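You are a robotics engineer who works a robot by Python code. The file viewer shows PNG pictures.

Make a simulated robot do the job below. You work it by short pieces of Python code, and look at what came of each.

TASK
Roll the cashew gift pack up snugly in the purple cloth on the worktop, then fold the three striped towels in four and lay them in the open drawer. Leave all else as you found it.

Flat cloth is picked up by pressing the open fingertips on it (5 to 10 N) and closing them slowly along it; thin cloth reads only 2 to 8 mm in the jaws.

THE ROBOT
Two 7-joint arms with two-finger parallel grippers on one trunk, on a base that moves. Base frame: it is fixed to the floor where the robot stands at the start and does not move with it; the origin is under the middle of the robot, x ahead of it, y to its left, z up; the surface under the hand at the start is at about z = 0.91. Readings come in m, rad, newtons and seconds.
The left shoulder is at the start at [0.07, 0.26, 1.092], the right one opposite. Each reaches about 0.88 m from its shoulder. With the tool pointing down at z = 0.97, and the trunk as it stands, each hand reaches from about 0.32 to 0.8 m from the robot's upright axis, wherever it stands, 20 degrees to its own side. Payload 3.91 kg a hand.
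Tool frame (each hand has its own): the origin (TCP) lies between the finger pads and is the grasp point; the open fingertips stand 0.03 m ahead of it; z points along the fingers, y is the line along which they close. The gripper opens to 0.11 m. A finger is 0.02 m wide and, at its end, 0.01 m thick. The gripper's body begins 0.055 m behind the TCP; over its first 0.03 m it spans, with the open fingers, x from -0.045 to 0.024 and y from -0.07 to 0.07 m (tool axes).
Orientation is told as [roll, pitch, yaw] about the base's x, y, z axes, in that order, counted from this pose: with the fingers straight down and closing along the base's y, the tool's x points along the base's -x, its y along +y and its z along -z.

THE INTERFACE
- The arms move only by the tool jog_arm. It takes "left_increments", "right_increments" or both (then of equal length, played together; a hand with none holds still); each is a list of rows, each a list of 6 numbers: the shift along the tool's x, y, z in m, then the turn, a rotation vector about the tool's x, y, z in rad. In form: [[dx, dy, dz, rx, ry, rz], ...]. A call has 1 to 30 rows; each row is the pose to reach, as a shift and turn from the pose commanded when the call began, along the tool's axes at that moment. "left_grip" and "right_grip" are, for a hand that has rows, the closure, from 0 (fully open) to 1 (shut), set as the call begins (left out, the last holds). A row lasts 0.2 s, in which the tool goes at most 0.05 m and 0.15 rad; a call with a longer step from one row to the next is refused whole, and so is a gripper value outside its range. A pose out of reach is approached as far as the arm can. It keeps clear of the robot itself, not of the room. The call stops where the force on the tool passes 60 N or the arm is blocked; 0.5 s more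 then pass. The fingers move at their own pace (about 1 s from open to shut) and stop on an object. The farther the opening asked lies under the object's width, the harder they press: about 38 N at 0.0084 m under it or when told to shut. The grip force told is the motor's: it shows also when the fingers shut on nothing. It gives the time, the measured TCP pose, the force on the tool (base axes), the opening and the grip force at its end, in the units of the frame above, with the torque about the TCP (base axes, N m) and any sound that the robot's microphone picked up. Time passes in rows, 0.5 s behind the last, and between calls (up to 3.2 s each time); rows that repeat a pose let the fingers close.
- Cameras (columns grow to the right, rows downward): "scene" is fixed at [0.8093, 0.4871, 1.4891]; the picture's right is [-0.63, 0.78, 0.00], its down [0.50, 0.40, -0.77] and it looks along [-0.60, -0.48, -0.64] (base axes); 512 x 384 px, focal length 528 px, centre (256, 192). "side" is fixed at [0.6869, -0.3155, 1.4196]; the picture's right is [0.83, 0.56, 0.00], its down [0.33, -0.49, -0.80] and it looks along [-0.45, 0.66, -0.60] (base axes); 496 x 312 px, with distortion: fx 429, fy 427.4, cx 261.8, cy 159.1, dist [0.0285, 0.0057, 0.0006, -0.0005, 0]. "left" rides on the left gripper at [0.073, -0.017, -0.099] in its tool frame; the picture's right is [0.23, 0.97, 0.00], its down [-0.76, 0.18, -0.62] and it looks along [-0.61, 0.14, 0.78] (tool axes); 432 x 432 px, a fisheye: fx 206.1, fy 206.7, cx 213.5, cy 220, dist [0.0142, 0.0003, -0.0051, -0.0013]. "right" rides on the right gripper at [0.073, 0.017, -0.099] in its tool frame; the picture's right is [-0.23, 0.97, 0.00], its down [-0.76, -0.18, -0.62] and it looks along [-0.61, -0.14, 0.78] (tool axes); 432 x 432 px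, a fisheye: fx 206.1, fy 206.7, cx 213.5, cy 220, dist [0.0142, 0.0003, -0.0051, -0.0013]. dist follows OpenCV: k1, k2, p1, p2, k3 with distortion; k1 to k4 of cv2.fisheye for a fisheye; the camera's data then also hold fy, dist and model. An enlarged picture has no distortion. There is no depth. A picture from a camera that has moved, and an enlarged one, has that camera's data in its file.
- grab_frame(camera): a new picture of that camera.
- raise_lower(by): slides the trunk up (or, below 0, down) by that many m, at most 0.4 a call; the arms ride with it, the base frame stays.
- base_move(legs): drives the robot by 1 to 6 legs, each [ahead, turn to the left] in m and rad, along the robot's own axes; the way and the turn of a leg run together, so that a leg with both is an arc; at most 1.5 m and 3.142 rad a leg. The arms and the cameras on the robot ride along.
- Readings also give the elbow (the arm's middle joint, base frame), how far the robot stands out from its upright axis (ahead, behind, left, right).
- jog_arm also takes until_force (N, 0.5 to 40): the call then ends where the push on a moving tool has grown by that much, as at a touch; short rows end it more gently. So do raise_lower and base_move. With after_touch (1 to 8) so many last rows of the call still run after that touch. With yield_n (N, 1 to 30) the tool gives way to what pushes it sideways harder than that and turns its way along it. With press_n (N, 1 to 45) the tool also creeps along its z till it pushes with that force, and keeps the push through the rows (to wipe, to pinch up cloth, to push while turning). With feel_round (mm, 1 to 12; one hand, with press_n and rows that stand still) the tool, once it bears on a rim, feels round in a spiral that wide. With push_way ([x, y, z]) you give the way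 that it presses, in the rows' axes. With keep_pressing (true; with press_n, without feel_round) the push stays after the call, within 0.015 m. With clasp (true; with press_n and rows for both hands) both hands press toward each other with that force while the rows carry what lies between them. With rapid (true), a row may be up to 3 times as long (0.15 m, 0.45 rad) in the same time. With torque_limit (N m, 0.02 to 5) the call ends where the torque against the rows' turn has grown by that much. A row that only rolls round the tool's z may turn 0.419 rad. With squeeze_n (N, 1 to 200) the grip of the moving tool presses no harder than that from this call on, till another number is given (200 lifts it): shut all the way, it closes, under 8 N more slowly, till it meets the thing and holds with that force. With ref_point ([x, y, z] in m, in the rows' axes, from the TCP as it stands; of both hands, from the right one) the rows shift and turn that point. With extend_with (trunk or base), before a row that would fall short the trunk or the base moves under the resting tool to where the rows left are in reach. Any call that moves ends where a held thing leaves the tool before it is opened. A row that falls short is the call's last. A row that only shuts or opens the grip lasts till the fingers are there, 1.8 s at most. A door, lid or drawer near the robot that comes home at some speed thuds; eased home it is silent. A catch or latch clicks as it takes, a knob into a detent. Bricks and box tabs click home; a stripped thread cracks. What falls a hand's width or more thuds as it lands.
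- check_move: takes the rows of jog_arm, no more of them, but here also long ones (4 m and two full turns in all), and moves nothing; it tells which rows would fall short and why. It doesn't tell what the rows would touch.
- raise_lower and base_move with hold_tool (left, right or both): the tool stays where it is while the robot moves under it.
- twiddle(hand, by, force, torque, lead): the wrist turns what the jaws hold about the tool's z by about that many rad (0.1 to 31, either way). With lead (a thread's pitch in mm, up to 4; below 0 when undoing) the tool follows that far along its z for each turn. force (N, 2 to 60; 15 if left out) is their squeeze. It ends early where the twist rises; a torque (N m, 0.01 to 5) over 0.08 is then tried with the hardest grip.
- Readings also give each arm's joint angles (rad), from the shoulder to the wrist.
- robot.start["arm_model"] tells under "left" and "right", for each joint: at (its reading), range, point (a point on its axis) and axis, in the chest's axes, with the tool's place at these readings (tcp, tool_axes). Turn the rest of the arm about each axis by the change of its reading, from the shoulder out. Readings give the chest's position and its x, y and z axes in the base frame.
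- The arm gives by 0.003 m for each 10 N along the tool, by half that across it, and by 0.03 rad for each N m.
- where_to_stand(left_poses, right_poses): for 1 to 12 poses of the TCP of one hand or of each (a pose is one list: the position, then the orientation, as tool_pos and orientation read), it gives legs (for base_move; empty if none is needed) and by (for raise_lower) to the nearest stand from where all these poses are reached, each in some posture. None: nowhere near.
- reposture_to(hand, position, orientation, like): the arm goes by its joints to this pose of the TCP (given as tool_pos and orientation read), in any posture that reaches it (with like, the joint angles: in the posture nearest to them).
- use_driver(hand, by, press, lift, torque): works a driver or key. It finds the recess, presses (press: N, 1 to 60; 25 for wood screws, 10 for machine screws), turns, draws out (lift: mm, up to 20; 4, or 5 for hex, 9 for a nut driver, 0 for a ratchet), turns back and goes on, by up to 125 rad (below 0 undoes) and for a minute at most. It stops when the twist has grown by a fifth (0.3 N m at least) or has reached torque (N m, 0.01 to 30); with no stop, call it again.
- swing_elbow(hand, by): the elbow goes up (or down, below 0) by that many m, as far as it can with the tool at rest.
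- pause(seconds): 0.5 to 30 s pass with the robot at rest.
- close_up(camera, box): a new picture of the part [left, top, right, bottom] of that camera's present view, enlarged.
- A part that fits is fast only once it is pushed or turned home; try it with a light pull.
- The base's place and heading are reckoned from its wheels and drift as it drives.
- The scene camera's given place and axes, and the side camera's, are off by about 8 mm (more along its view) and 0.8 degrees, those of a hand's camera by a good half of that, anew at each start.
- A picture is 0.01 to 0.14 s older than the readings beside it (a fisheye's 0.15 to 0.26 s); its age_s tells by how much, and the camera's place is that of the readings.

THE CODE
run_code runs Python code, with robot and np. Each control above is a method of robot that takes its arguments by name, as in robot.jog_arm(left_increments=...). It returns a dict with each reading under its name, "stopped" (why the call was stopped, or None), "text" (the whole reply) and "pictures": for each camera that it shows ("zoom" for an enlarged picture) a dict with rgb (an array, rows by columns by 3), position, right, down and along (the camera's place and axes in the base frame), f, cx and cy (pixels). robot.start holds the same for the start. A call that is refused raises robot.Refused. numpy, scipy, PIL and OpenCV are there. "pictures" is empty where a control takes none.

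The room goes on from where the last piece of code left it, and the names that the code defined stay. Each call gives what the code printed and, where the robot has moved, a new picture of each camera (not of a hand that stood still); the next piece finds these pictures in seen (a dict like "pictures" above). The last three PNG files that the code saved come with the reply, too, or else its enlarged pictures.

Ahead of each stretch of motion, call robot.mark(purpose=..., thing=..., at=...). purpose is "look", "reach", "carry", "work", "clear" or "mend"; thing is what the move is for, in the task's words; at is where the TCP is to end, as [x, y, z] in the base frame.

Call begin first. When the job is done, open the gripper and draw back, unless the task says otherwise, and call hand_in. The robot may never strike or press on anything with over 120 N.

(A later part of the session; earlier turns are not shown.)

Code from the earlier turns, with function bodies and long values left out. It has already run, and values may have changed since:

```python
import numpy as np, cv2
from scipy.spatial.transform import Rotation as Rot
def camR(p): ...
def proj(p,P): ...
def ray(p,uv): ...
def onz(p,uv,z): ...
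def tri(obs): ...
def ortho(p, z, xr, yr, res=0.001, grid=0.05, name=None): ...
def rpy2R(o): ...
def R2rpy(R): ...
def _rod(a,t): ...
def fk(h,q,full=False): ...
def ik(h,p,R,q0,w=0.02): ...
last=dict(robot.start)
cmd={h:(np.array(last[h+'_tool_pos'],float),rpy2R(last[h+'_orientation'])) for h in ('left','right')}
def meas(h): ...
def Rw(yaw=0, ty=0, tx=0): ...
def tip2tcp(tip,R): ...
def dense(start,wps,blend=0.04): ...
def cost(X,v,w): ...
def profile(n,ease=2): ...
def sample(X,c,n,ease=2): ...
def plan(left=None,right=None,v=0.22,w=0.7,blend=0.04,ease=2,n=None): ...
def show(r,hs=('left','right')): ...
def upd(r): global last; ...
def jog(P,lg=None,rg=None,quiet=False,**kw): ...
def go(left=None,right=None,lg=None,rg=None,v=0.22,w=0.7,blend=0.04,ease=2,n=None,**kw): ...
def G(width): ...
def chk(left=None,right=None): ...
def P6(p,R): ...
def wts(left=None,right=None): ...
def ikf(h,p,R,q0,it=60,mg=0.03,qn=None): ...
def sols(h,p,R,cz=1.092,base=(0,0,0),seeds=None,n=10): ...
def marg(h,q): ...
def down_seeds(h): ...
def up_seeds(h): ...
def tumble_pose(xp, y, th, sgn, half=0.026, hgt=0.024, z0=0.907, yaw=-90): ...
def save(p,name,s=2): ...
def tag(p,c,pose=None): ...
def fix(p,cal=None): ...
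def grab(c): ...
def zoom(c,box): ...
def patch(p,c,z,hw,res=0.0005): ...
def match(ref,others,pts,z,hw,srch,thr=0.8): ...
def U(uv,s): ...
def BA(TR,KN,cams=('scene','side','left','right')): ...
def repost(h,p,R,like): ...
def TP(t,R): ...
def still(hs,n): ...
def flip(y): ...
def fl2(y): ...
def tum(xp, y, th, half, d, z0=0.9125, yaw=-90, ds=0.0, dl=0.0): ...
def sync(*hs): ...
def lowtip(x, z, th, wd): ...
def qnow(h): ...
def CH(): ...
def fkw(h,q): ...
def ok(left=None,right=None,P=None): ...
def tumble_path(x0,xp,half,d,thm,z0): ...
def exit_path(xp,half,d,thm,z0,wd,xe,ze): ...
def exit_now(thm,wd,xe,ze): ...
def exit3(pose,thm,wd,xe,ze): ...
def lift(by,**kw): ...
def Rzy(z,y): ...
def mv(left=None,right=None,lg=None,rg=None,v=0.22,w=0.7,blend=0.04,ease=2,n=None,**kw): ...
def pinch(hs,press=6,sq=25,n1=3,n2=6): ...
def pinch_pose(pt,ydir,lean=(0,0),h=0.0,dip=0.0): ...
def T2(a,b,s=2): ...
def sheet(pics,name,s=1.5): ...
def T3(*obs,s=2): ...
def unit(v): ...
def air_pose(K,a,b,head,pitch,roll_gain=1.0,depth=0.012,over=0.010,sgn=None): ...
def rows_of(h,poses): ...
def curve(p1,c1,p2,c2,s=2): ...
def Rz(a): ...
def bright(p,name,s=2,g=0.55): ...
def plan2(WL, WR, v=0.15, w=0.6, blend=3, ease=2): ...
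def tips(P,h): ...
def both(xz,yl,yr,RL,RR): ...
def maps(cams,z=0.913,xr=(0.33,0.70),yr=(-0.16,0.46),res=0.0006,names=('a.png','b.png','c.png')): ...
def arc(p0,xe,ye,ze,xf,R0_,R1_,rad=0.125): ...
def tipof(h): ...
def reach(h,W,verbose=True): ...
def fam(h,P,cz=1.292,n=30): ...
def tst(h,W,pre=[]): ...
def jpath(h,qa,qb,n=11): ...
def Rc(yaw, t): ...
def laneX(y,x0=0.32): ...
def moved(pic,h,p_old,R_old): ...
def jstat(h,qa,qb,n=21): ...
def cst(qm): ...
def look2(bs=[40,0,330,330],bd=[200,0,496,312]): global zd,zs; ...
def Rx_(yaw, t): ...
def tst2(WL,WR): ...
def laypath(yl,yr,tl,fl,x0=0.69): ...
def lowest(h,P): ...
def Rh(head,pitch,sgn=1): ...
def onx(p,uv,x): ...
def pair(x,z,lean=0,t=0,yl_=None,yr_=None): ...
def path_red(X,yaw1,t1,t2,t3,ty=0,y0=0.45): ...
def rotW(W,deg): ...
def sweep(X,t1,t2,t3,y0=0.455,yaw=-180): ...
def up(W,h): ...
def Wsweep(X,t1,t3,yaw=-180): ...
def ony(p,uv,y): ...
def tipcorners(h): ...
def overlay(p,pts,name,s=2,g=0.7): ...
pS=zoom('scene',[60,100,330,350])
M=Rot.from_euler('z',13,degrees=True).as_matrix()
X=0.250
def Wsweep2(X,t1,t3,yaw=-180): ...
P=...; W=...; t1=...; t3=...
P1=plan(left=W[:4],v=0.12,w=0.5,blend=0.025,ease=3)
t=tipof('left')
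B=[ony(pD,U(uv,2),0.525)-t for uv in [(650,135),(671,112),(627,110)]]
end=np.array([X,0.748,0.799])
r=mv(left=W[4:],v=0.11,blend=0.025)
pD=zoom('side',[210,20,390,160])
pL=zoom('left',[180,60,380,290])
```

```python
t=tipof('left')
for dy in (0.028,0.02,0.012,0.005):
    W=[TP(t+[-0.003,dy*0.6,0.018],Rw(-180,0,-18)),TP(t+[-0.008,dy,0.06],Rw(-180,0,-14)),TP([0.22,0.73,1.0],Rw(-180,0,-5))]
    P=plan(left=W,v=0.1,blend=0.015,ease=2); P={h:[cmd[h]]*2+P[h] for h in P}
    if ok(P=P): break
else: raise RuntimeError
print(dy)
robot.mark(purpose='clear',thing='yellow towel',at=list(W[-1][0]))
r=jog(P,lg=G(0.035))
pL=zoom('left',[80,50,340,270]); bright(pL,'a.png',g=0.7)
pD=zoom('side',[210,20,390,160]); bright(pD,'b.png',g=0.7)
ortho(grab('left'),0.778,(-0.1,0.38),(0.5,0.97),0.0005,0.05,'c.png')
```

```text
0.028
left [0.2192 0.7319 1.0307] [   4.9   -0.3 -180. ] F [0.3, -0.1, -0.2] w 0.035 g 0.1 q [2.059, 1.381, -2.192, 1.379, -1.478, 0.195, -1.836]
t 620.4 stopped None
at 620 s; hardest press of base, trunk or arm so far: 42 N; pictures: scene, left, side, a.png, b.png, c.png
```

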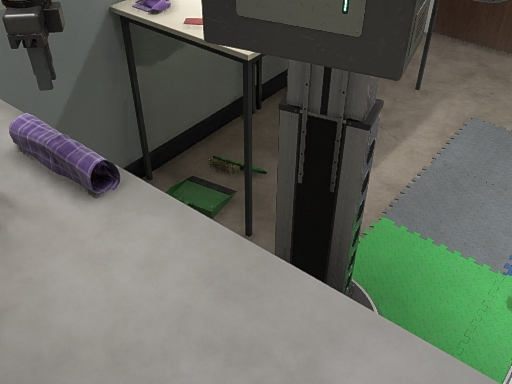

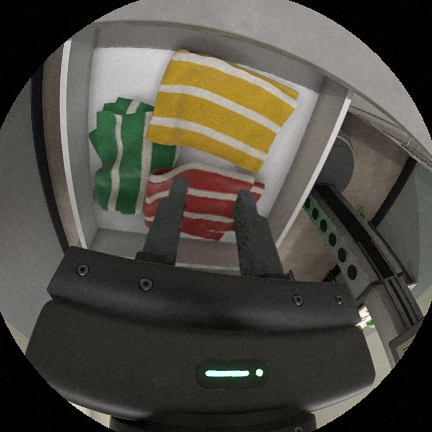

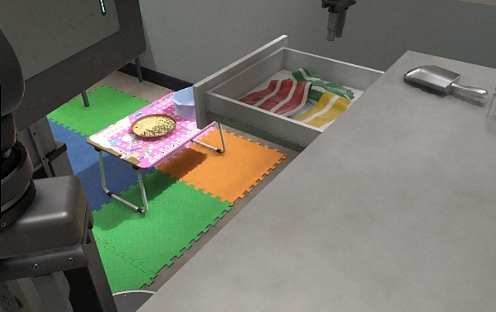

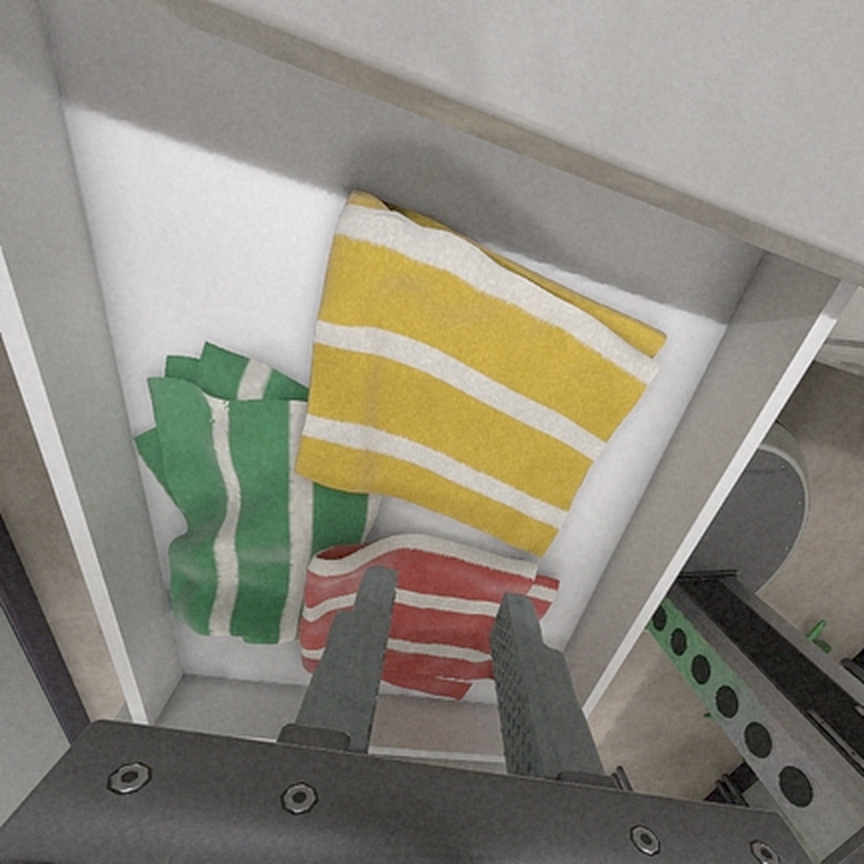

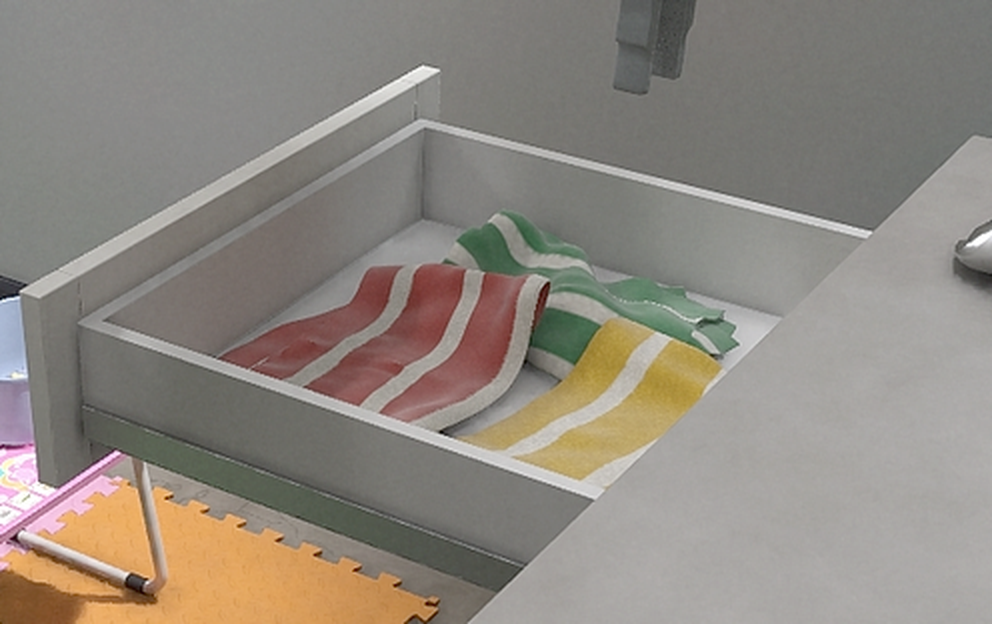

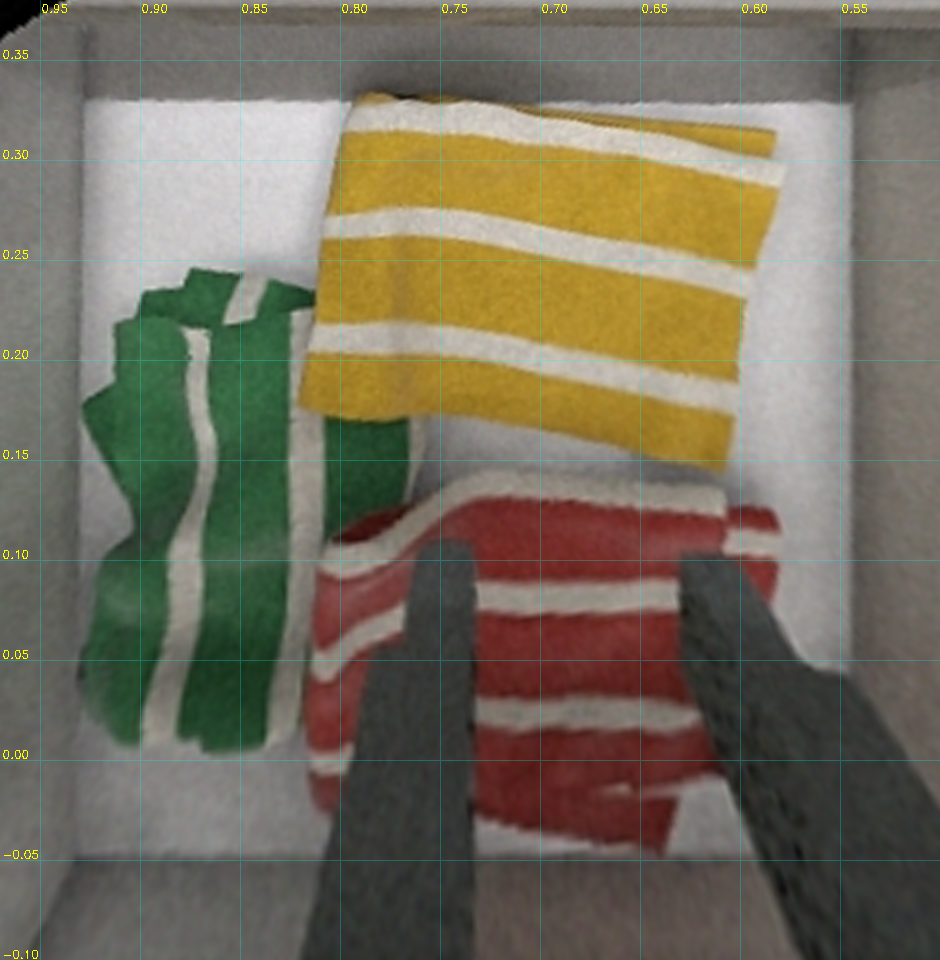

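```python
pG=zoom('left',[80,85,190,225]); bright(pG,'a.png',g=0.6)
pRd=zoom('left',[180,160,290,260]); bright(pRd,'b.png',g=0.6)
pD=zoom('side',[280,60,360,115]); bright(pD,'c.png',g=0.6)
```

```text
at 620 s; hardest press of base, trunk or arm so far: 42 N; pictures: a.png, b.png, c.png
```

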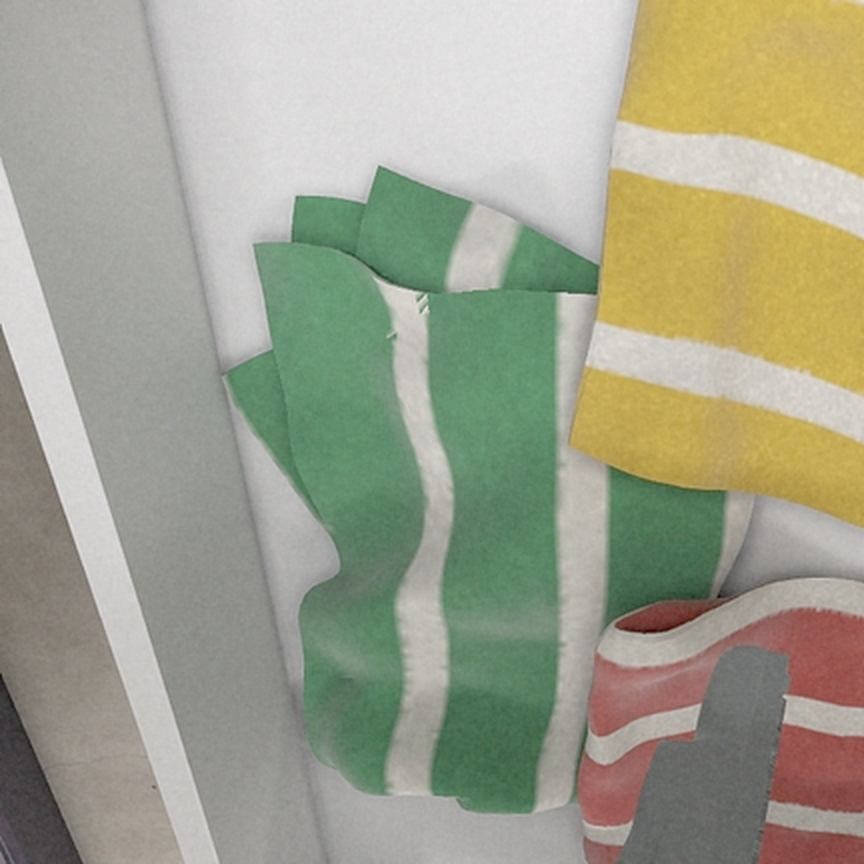

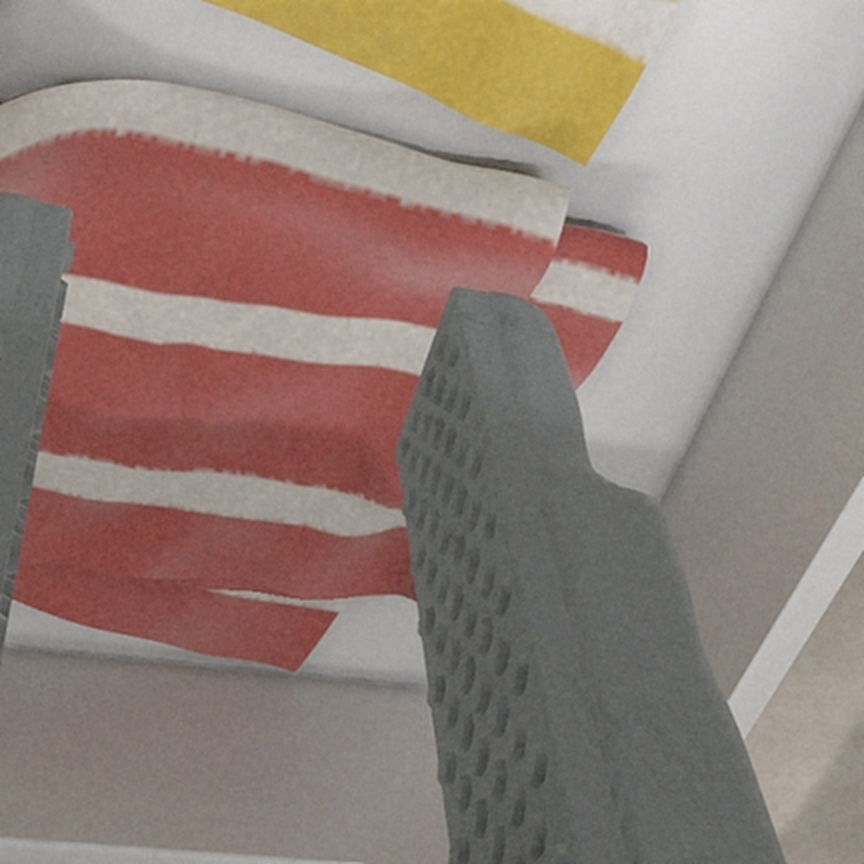

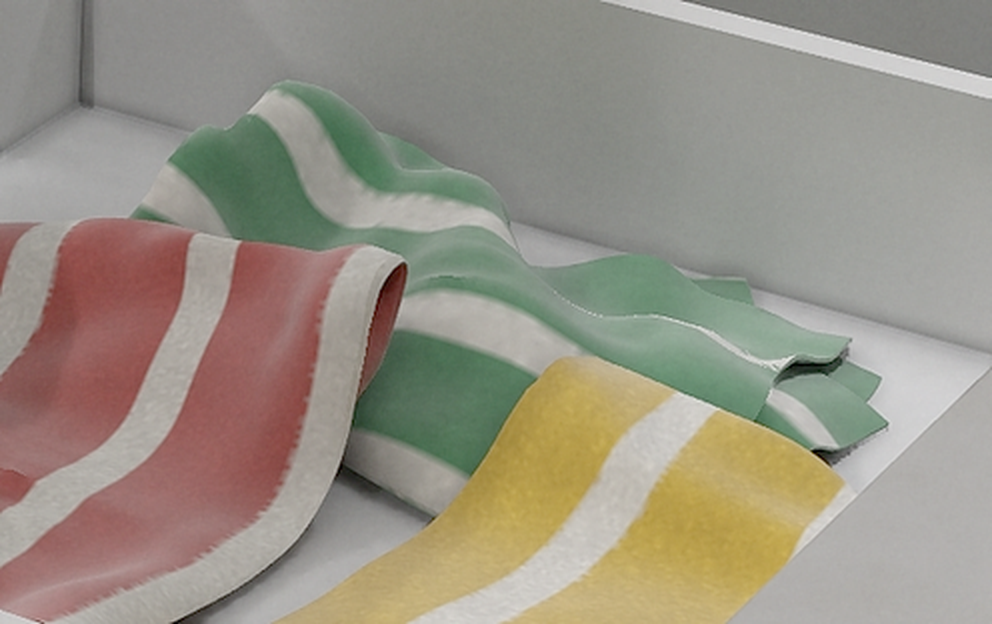

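```python
g1=T3((pG,(254,243)),(pD,(850,338)));g2=T3((pG,(379,167)),(pD,(887,426)));g3=T3((pG,(296,197)),(pD,(881,377)));g4=T3((pG,(224,375)),(pD,(746,279)))
Gc=np.array([g1,g2,g3,g4]); print(np.linalg.norm(Gc[:,None]-Gc[None],axis=2).round(3))
T3((pG,(605,630)),(pD,(400,258)))
curve(pD,[(280,85),(385,137),(490,185)],pG,[(420,795),(410,740),(380,700),(340,680),(310,640),(305,600),(340,570)])
print(onz(pRd,U((298,670),2),0.767))
```

```text
[0.2138 0.9159 0.7687] [0.0025 0.0025]
[0.2425 0.8777 0.7657] [0.0017 0.0017]
[0.2294 0.9024 0.7667] [0.0018 0.0018]
[0.1716 0.9337 0.768 ] [0.0021 0.0021]
[[0.    0.048 0.021 0.046]
 [0.048 0.    0.028 0.09 ]
 [0.021 0.028 0.    0.066]
 [0.046 0.09  0.066 0.   ]]
[0.1231 0.8017 0.8132] [0.0021 0.0021]
(280, 85) [420. 795.] [0.0426 0.8702 0.8197] 0.0004
(385, 137) [389. 711.] [0.072  0.8825 0.8067] 0.0001
(490, 185) [308. 626.] [0.091  0.9159 0.7839] 0.0002
[-0.0581  0.6314  0.767 ]
at 620 s; hardest press of base, trunk or arm so far: 42 N; pictures: none, as the robot has not moved
```

```python
def Rlean(yaw,az,t):
    # closing direction by yaw, fingers leaning by t degrees towards azimuth az
    ax=np.array([np.sin(np.radians(az)),-np.cos(np.radians(az)),0]); return Rot.from_rotvec(ax*np.radians(t)).as_matrix()@Rw(yaw)
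print(Rlean(-90,90,20)[:,2])
hd=np.degrees(last['robot x, y, heading'][2]); print(hd)
def green_path(l=20):
    return [TP([0.17,0.84,0.88],Rlean(-100,90,l)),TP([0.165,0.862,0.768],Rlean(-90,90,l)),TP([0.10,0.875,0.82],Rlean(-90,90,l+5)),TP([0.09,0.86,1.0],Rlean(-90,85,40)),TP([0.10,0.82,1.18],Rlean(-90,75,55)),
            TP([0.17,0.76,1.33],Rlean(-95,55,62)),TP([0.33,0.56,1.41],Rlean(-110,5,60)),TP([0.43,0.36,1.42],Rlean(-125,-45,45))]
for ang in (hd,25,35):
    for l in (15,22):
        print(round(ang),l,tst('left',rotW(green_path(l),hd-ang)))
```

```text
[ 0.      0.342  -0.9397]
13.80828286265284
14 15 OK
14 22 OK
25 15 OK
25 22 OK
35 15 OK
35 22 OK
at 620 s; hardest press of base, trunk or arm so far: 42 N; pictures: scene, side
```

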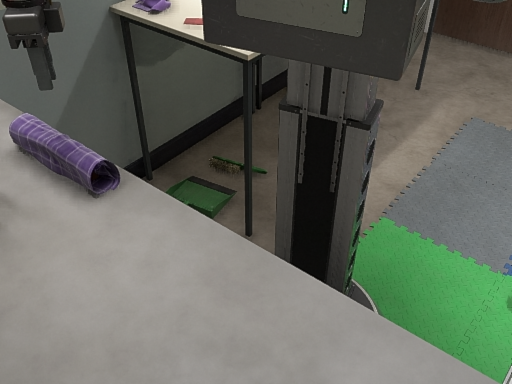

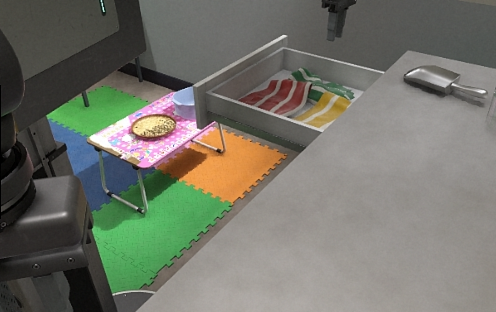

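```python
M=Rot.from_euler('z',14,degrees=True).as_matrix()
robot.mark(purpose='mend',thing='green towel, to refold it squarely',at=list(M@cmd['left'][0]))
r=robot.base_move(legs=[[0,float(np.radians(14))]]); upd(r); sync(); print(r['robot x, y, heading'])
R=Rlean(-90,90,18)
W=[TP([0.12,0.82,0.92],Rlean(-115,90,14)),TP([0.165,0.85,0.84],R),TP([0.165,0.857,0.805],R)]
robot.mark(purpose='mend',thing='green towel, to refold it squarely',at=list(W[-1][0]))
r=mv(left=W,lg=G(0.048),v=0.15,w=0.7,blend=0.03)
pL=zoom('left',[90,70,340,300]); bright(pL,'a.png',g=0.7)
pD=zoom('side',[270,30,380,125]); bright(pD,'b.png',g=0.7)
ortho(grab('left'),0.772,(0.02,0.32),(0.72,0.97),0.0003,0.05,'c.png')
```

```text
[0.0023, -0.0, 0.477]
left [0.1655 0.8474 0.8333] [ -0.3  18.1 -90.1] F [0.2, 0.2, 0.0] w 0.0479 g 0.1 q [1.302, 0.92, -2.044, 0.846, -0.805, 0.007, -0.391]
t 625.2 stopped None
at 625 s; hardest press of base, trunk or arm so far: 42 N; pictures: scene, right, left, side, a.png, b.png, c.png
```

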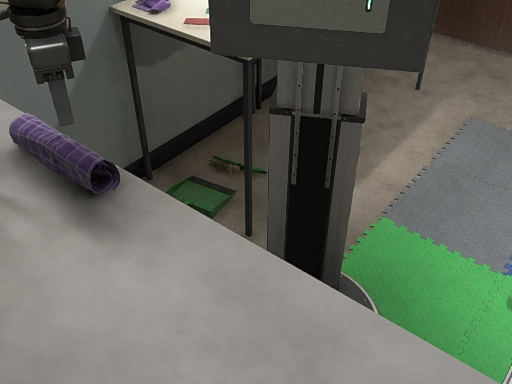

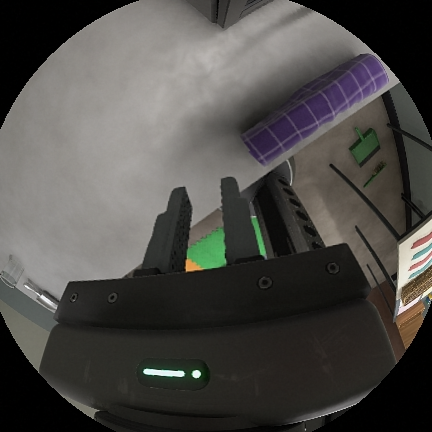

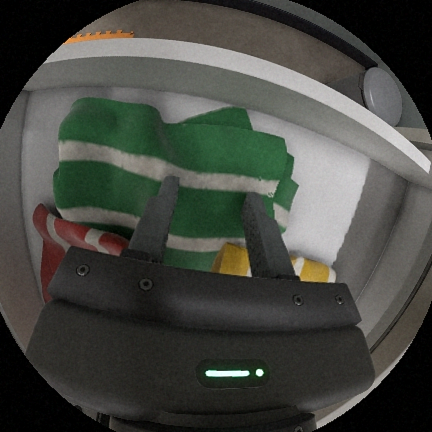

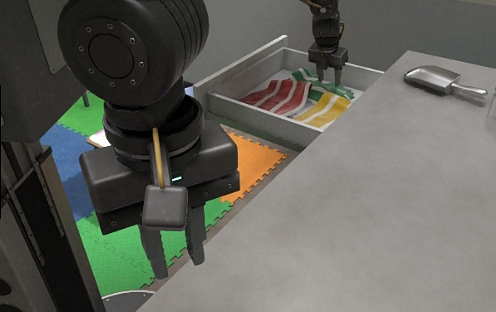

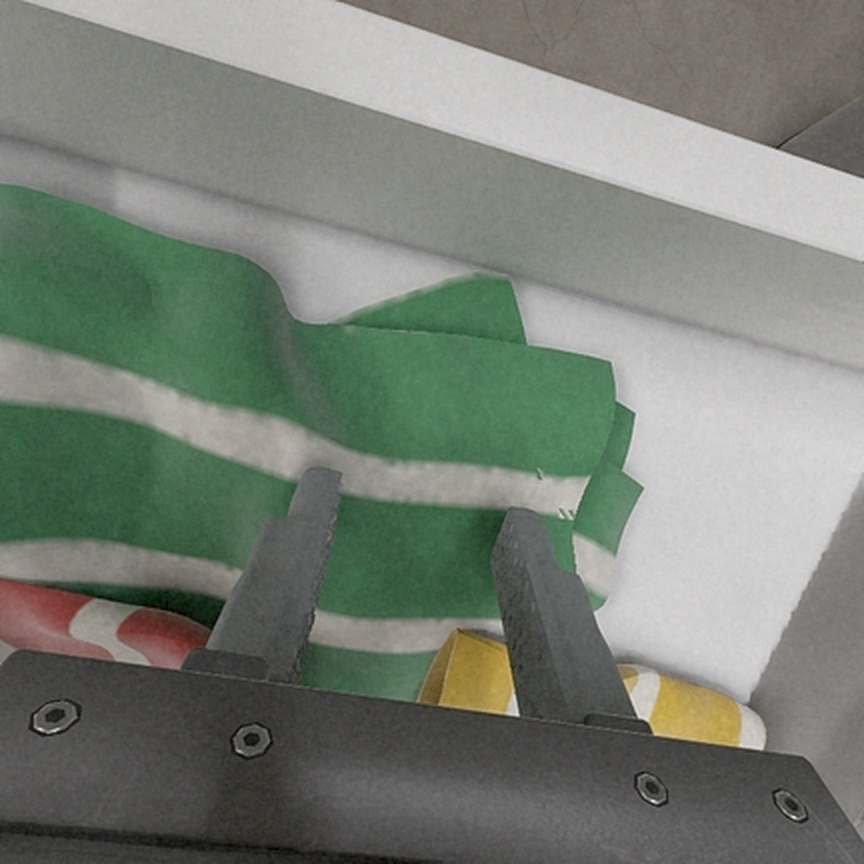

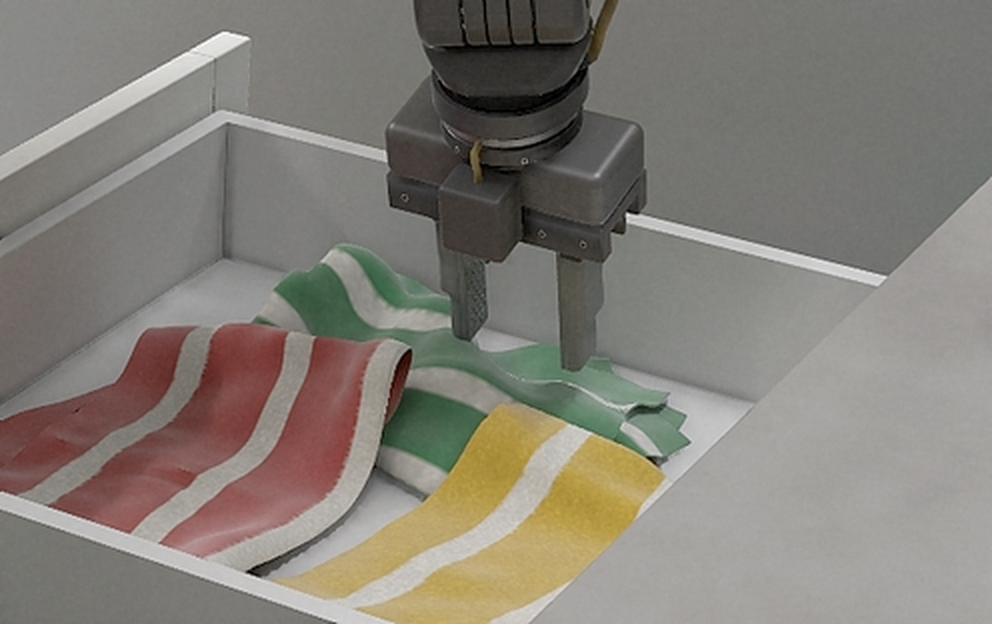

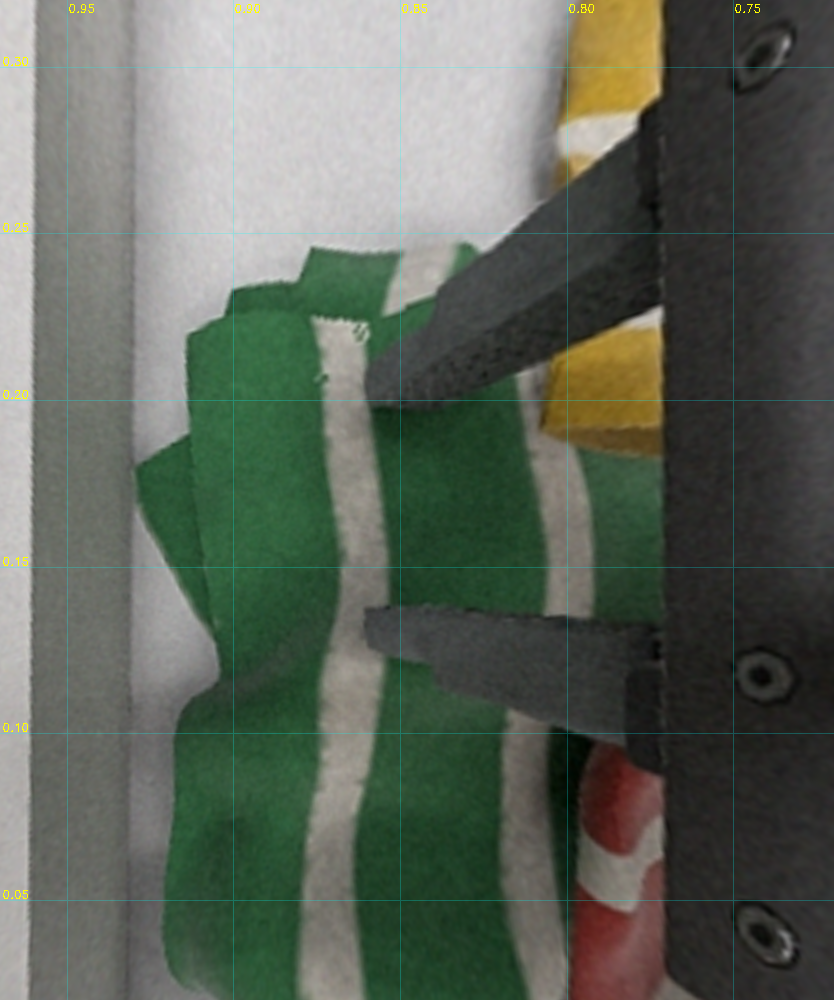

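```python
W=[TP([0.168,0.868,0.774],R)]
robot.mark(purpose='mend',thing='green towel, pinch its top layer',at=list(W[-1][0]))
r=mv(left=W,v=0.06,quiet=True)
r=pinch('left',press=4,sq=30,n1=2,n2=5)
pL=zoom('left',[110,90,320,280]); bright(pL,'a.png',g=0.7)
pD=zoom('side',[280,50,370,125]); bright(pD,'b.png',g=0.7)
```

```text
pressed [[0.1, -0.2, 3.4]] [0.8037]
left [0.1682 0.8588 0.805 ] [  0.2  18.2 -89.8] F [-0.9, 0.9, 4.4] w 0.0061 g 24.7 q [1.203, 0.819, -2.049, 0.616, -0.737, 0.124, -0.426]
t 629.7 stopped None
at 630 s; hardest press of base, trunk or arm so far: 42 N; pictures: scene, left, side, a.png, b.png
```

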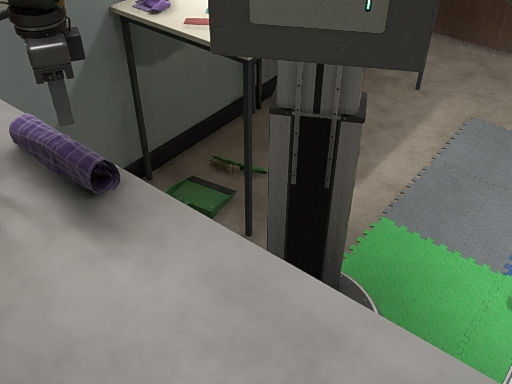

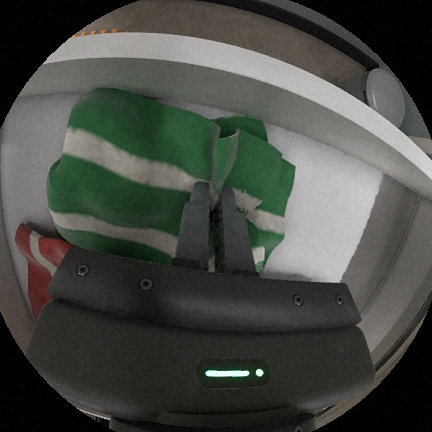

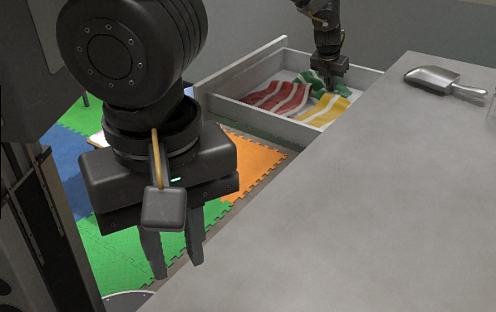

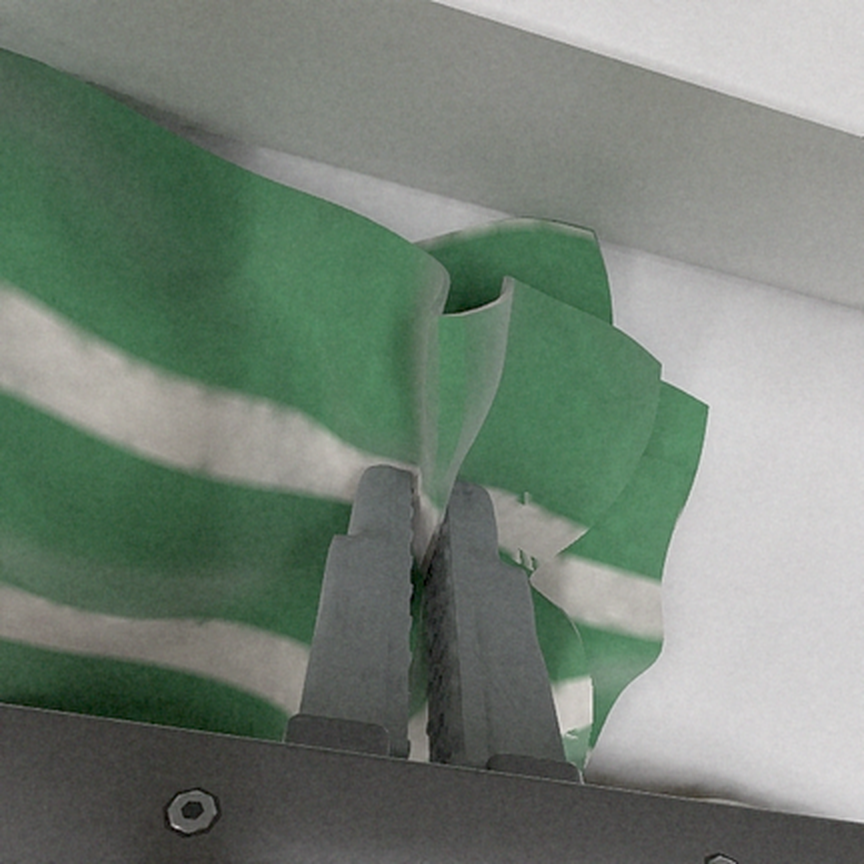

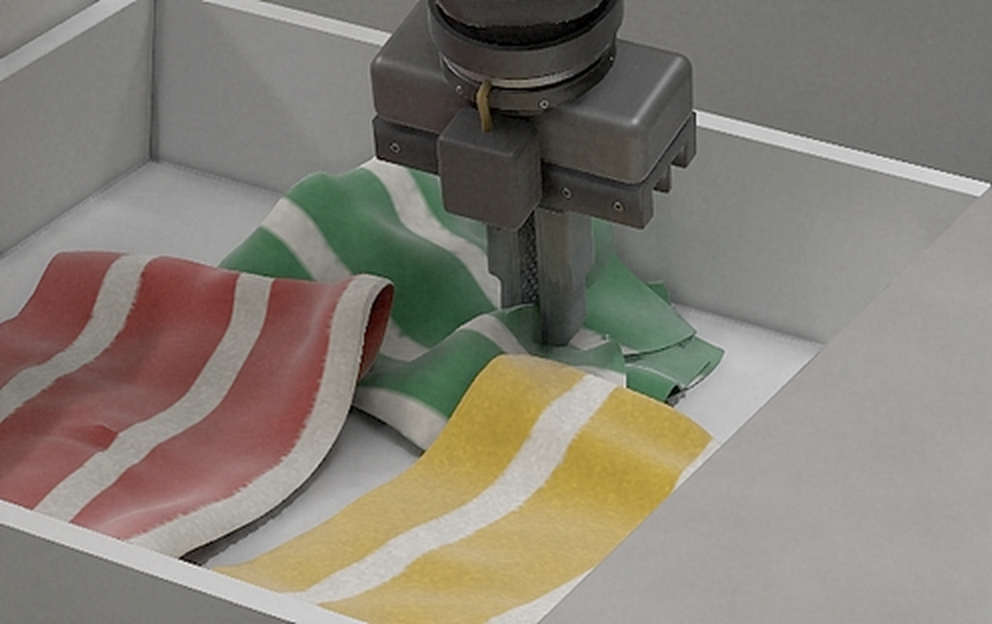

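```python
W=[TP([0.14,0.878,0.788],R),TP([0.095,0.882,0.81],Rlean(-90,90,20)),TP([0.075,0.88,0.88],Rlean(-90,90,28)),TP([0.075,0.872,0.98],Rlean(-90,88,38))]
robot.mark(purpose='mend',thing='green towel, lift it out',at=list(W[-1][0]))
r=mv(left=W,v=0.09,blend=0.02)
pD=zoom('side',[230,0,400,140]); bright(pD,'b.png',g=0.7)
```

```text
left [0.0749 0.8546 1.0015] [  1.3  37.5 -89.6] F [0.4, 0.4, -0.9] w 0.0054 g 35.0 q [1.621, 1.421, -1.883, 1.576, -1.051, -0.602, -0.403]
t 633.3 stopped None
at 633 s; hardest press of base, trunk or arm so far: 42 N; pictures: scene, left, side, b.png
```

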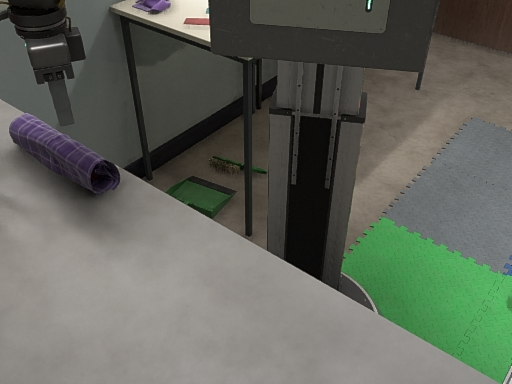

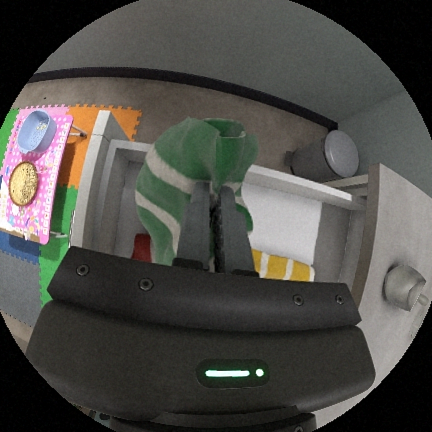

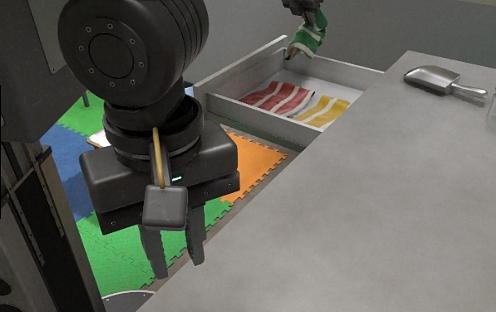

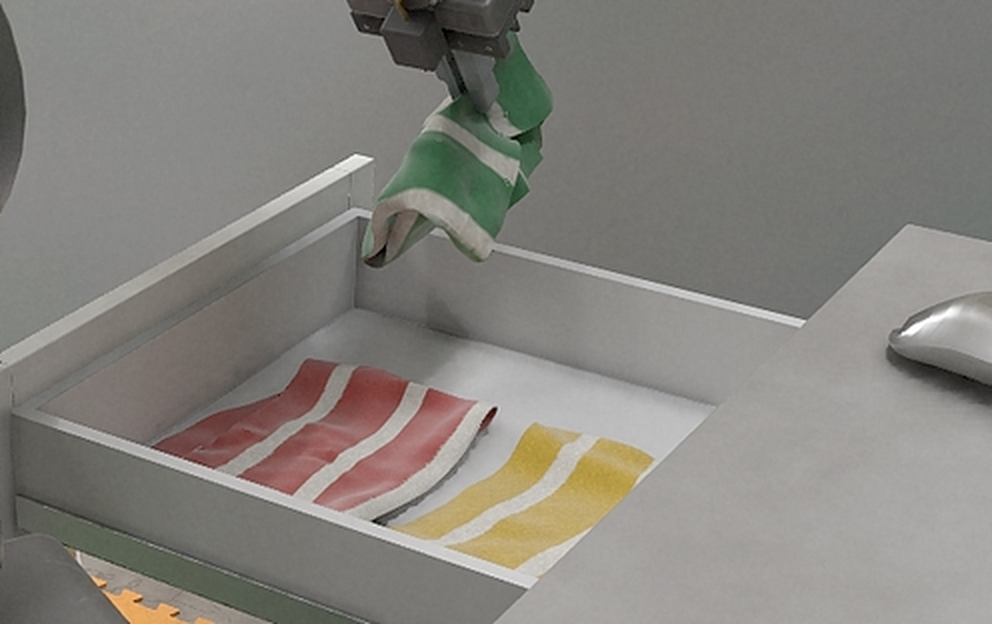

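```python
hd=np.degrees(last['robot x, y, heading'][2])
W=[TP([0.12,0.80,1.09],Rlean(-110,70,35))]+rotW([TP([0.52,0.42,1.17],Rlean(-180,0,15)),TP([0.50,0.20,1.19],Rw(-220,0,-8))],hd)
robot.mark(purpose='mend',thing='green towel, to the worktop',at=list(W[-1][0]))
r=mv(left=W,v=0.16,w=0.65,blend=0.04)
M=Rot.from_euler('z',-hd,degrees=True).as_matrix()
robot.mark(purpose='mend',thing='green towel, to the worktop',at=list(M@cmd['left'][0]))
r=robot.base_move(legs=[[0,float(-np.radians(hd))]]); upd(r); sync(); show(r,['left','right']); print(r['robot x, y, heading'])
pS=zoom('scene',[130,90,350,290]); bright(pS,'a.png',g=0.7)
pD=zoom('side',[260,20,440,190]); bright(pD,'b.png',g=0.7)
pL=zoom('left',[110,80,320,290]); bright(pL,'c.png',g=0.7)
```

```text
left [0.3513 0.4119 1.2173] [  6.5   4.8 167.6] F [0.5, 0.2, -0.3] w 0.0051 g 34.3 q [2.262, 0.538, -2.005, 1.859, -1.197, 0.59, -0.932]
t 638.8 stopped None
left [0.5    0.2067 1.2176] [  6.5   4.7 140.2] F [0.6, -0.3, -0.1] w 0.0051 g 33.7 q [2.26, 0.536, -2.005, 1.857, -1.197, 0.592, -0.941]
right [ 0.358  -0.3328  1.1301] [  0.    0.1 124.5] F [0.1, -0.3, -0.2] w 0.024 g 0.1 q [2.379, 0.908, -2.217, 2.485, -1.22, 0.307, 0.878]
t 641.1 stopped None
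[0.0014, 0.0015, 0.01]
at 641 s; hardest press of base, trunk or arm so far: 42 N; pictures: scene, right, left, side, a.png, b.png, c.png
```

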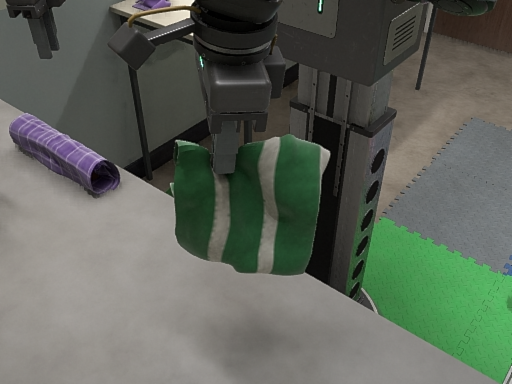

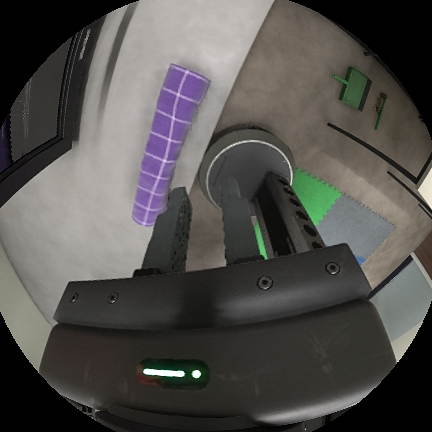

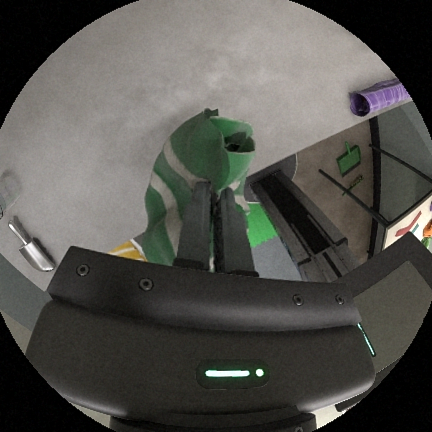

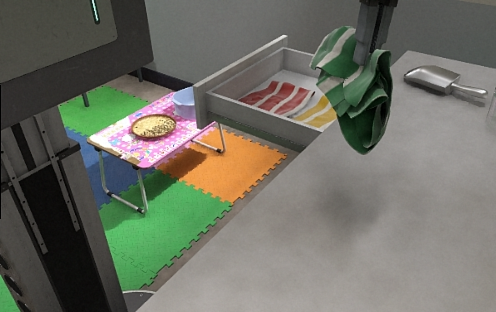

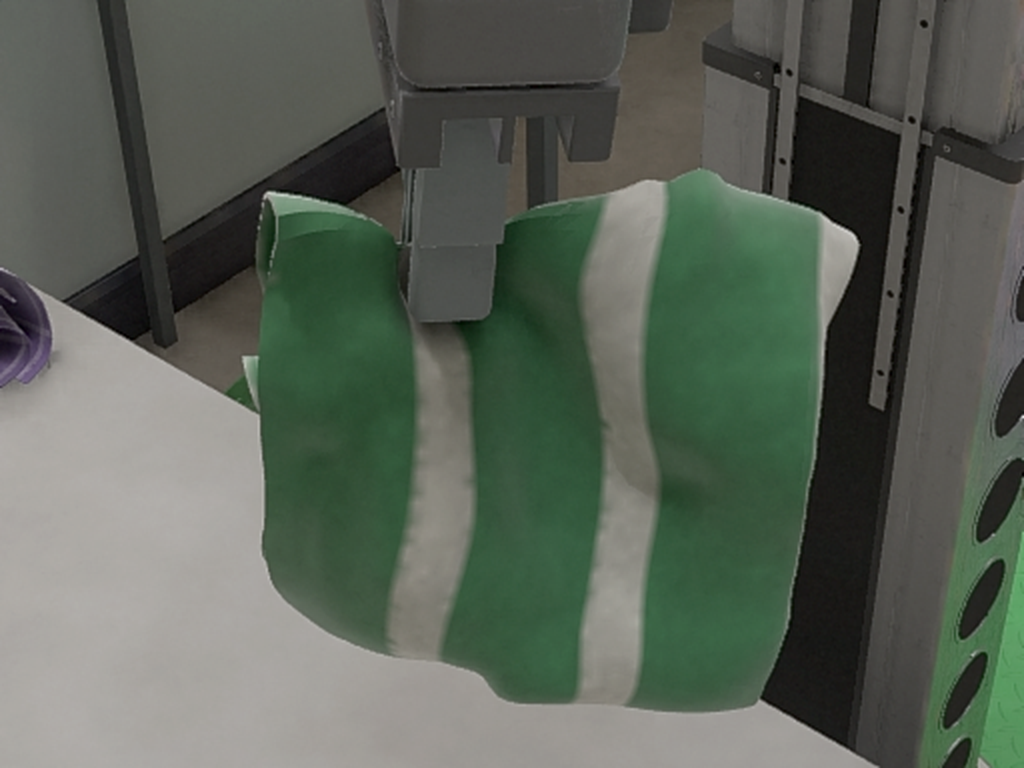

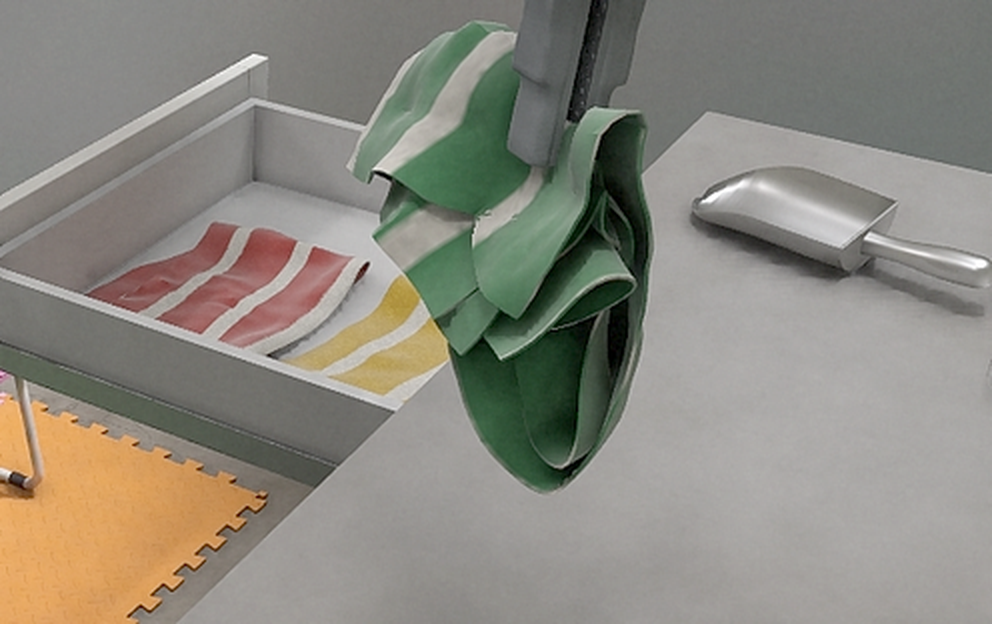

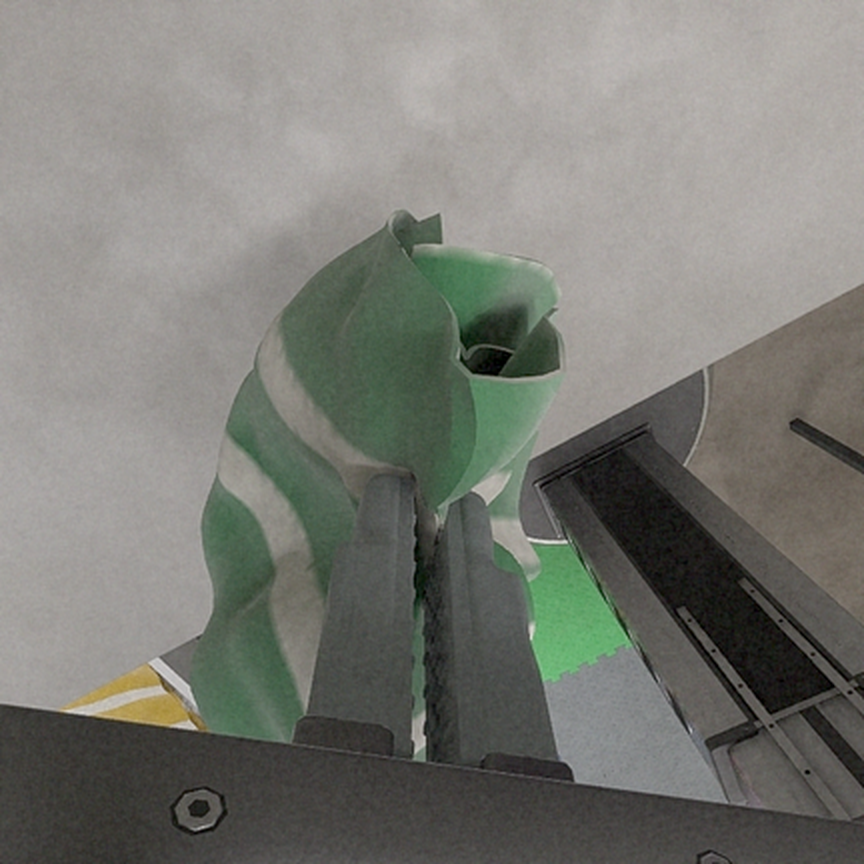

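```python
W=[TP([0.42,-0.17,1.13],Rw(-260,0,35)),TP([0.47,-0.02,1.14],Rh(85,22,-1)),TP([0.49,0.07,1.14],Rh(85,10,-1))]
robot.mark(purpose='reach',thing='green towel corner',at=list(W[-1][0]))
r=mv(right=W,v=0.16,w=0.65,rg=G(0.022)); print(r['right_elbow'],[l for l in r['text'].split('\n') if 'lean' in l or 'chest pos' in l])
pR=zoom('right',[140,90,290,240]); bright(pR,'a.png',g=0.6)
pD=zoom('side',[305,40,405,130]); bright(pD,'b.png',g=0.6)
pL=zoom('left',[180,95,280,195]); bright(pL,'c.png',g=0.6)
```

```text
right [0.487  0.0409 1.1451] [  0.8 -80.   84.5] F [0.5, -0.2, 0.4] w 0.0209 g 0.1 q [1.484, 0.578, -1.829, 1.99, 0.065, 0.049, 1.372]
t 645.3 stopped None
[0.404, -0.439, 1.255] ['chest position: [0.0006, 0.0001, 1.2921]']
at 645 s; hardest press of base, trunk or arm so far: 42 N; pictures: scene, right, side, a.png, b.png, c.png
```

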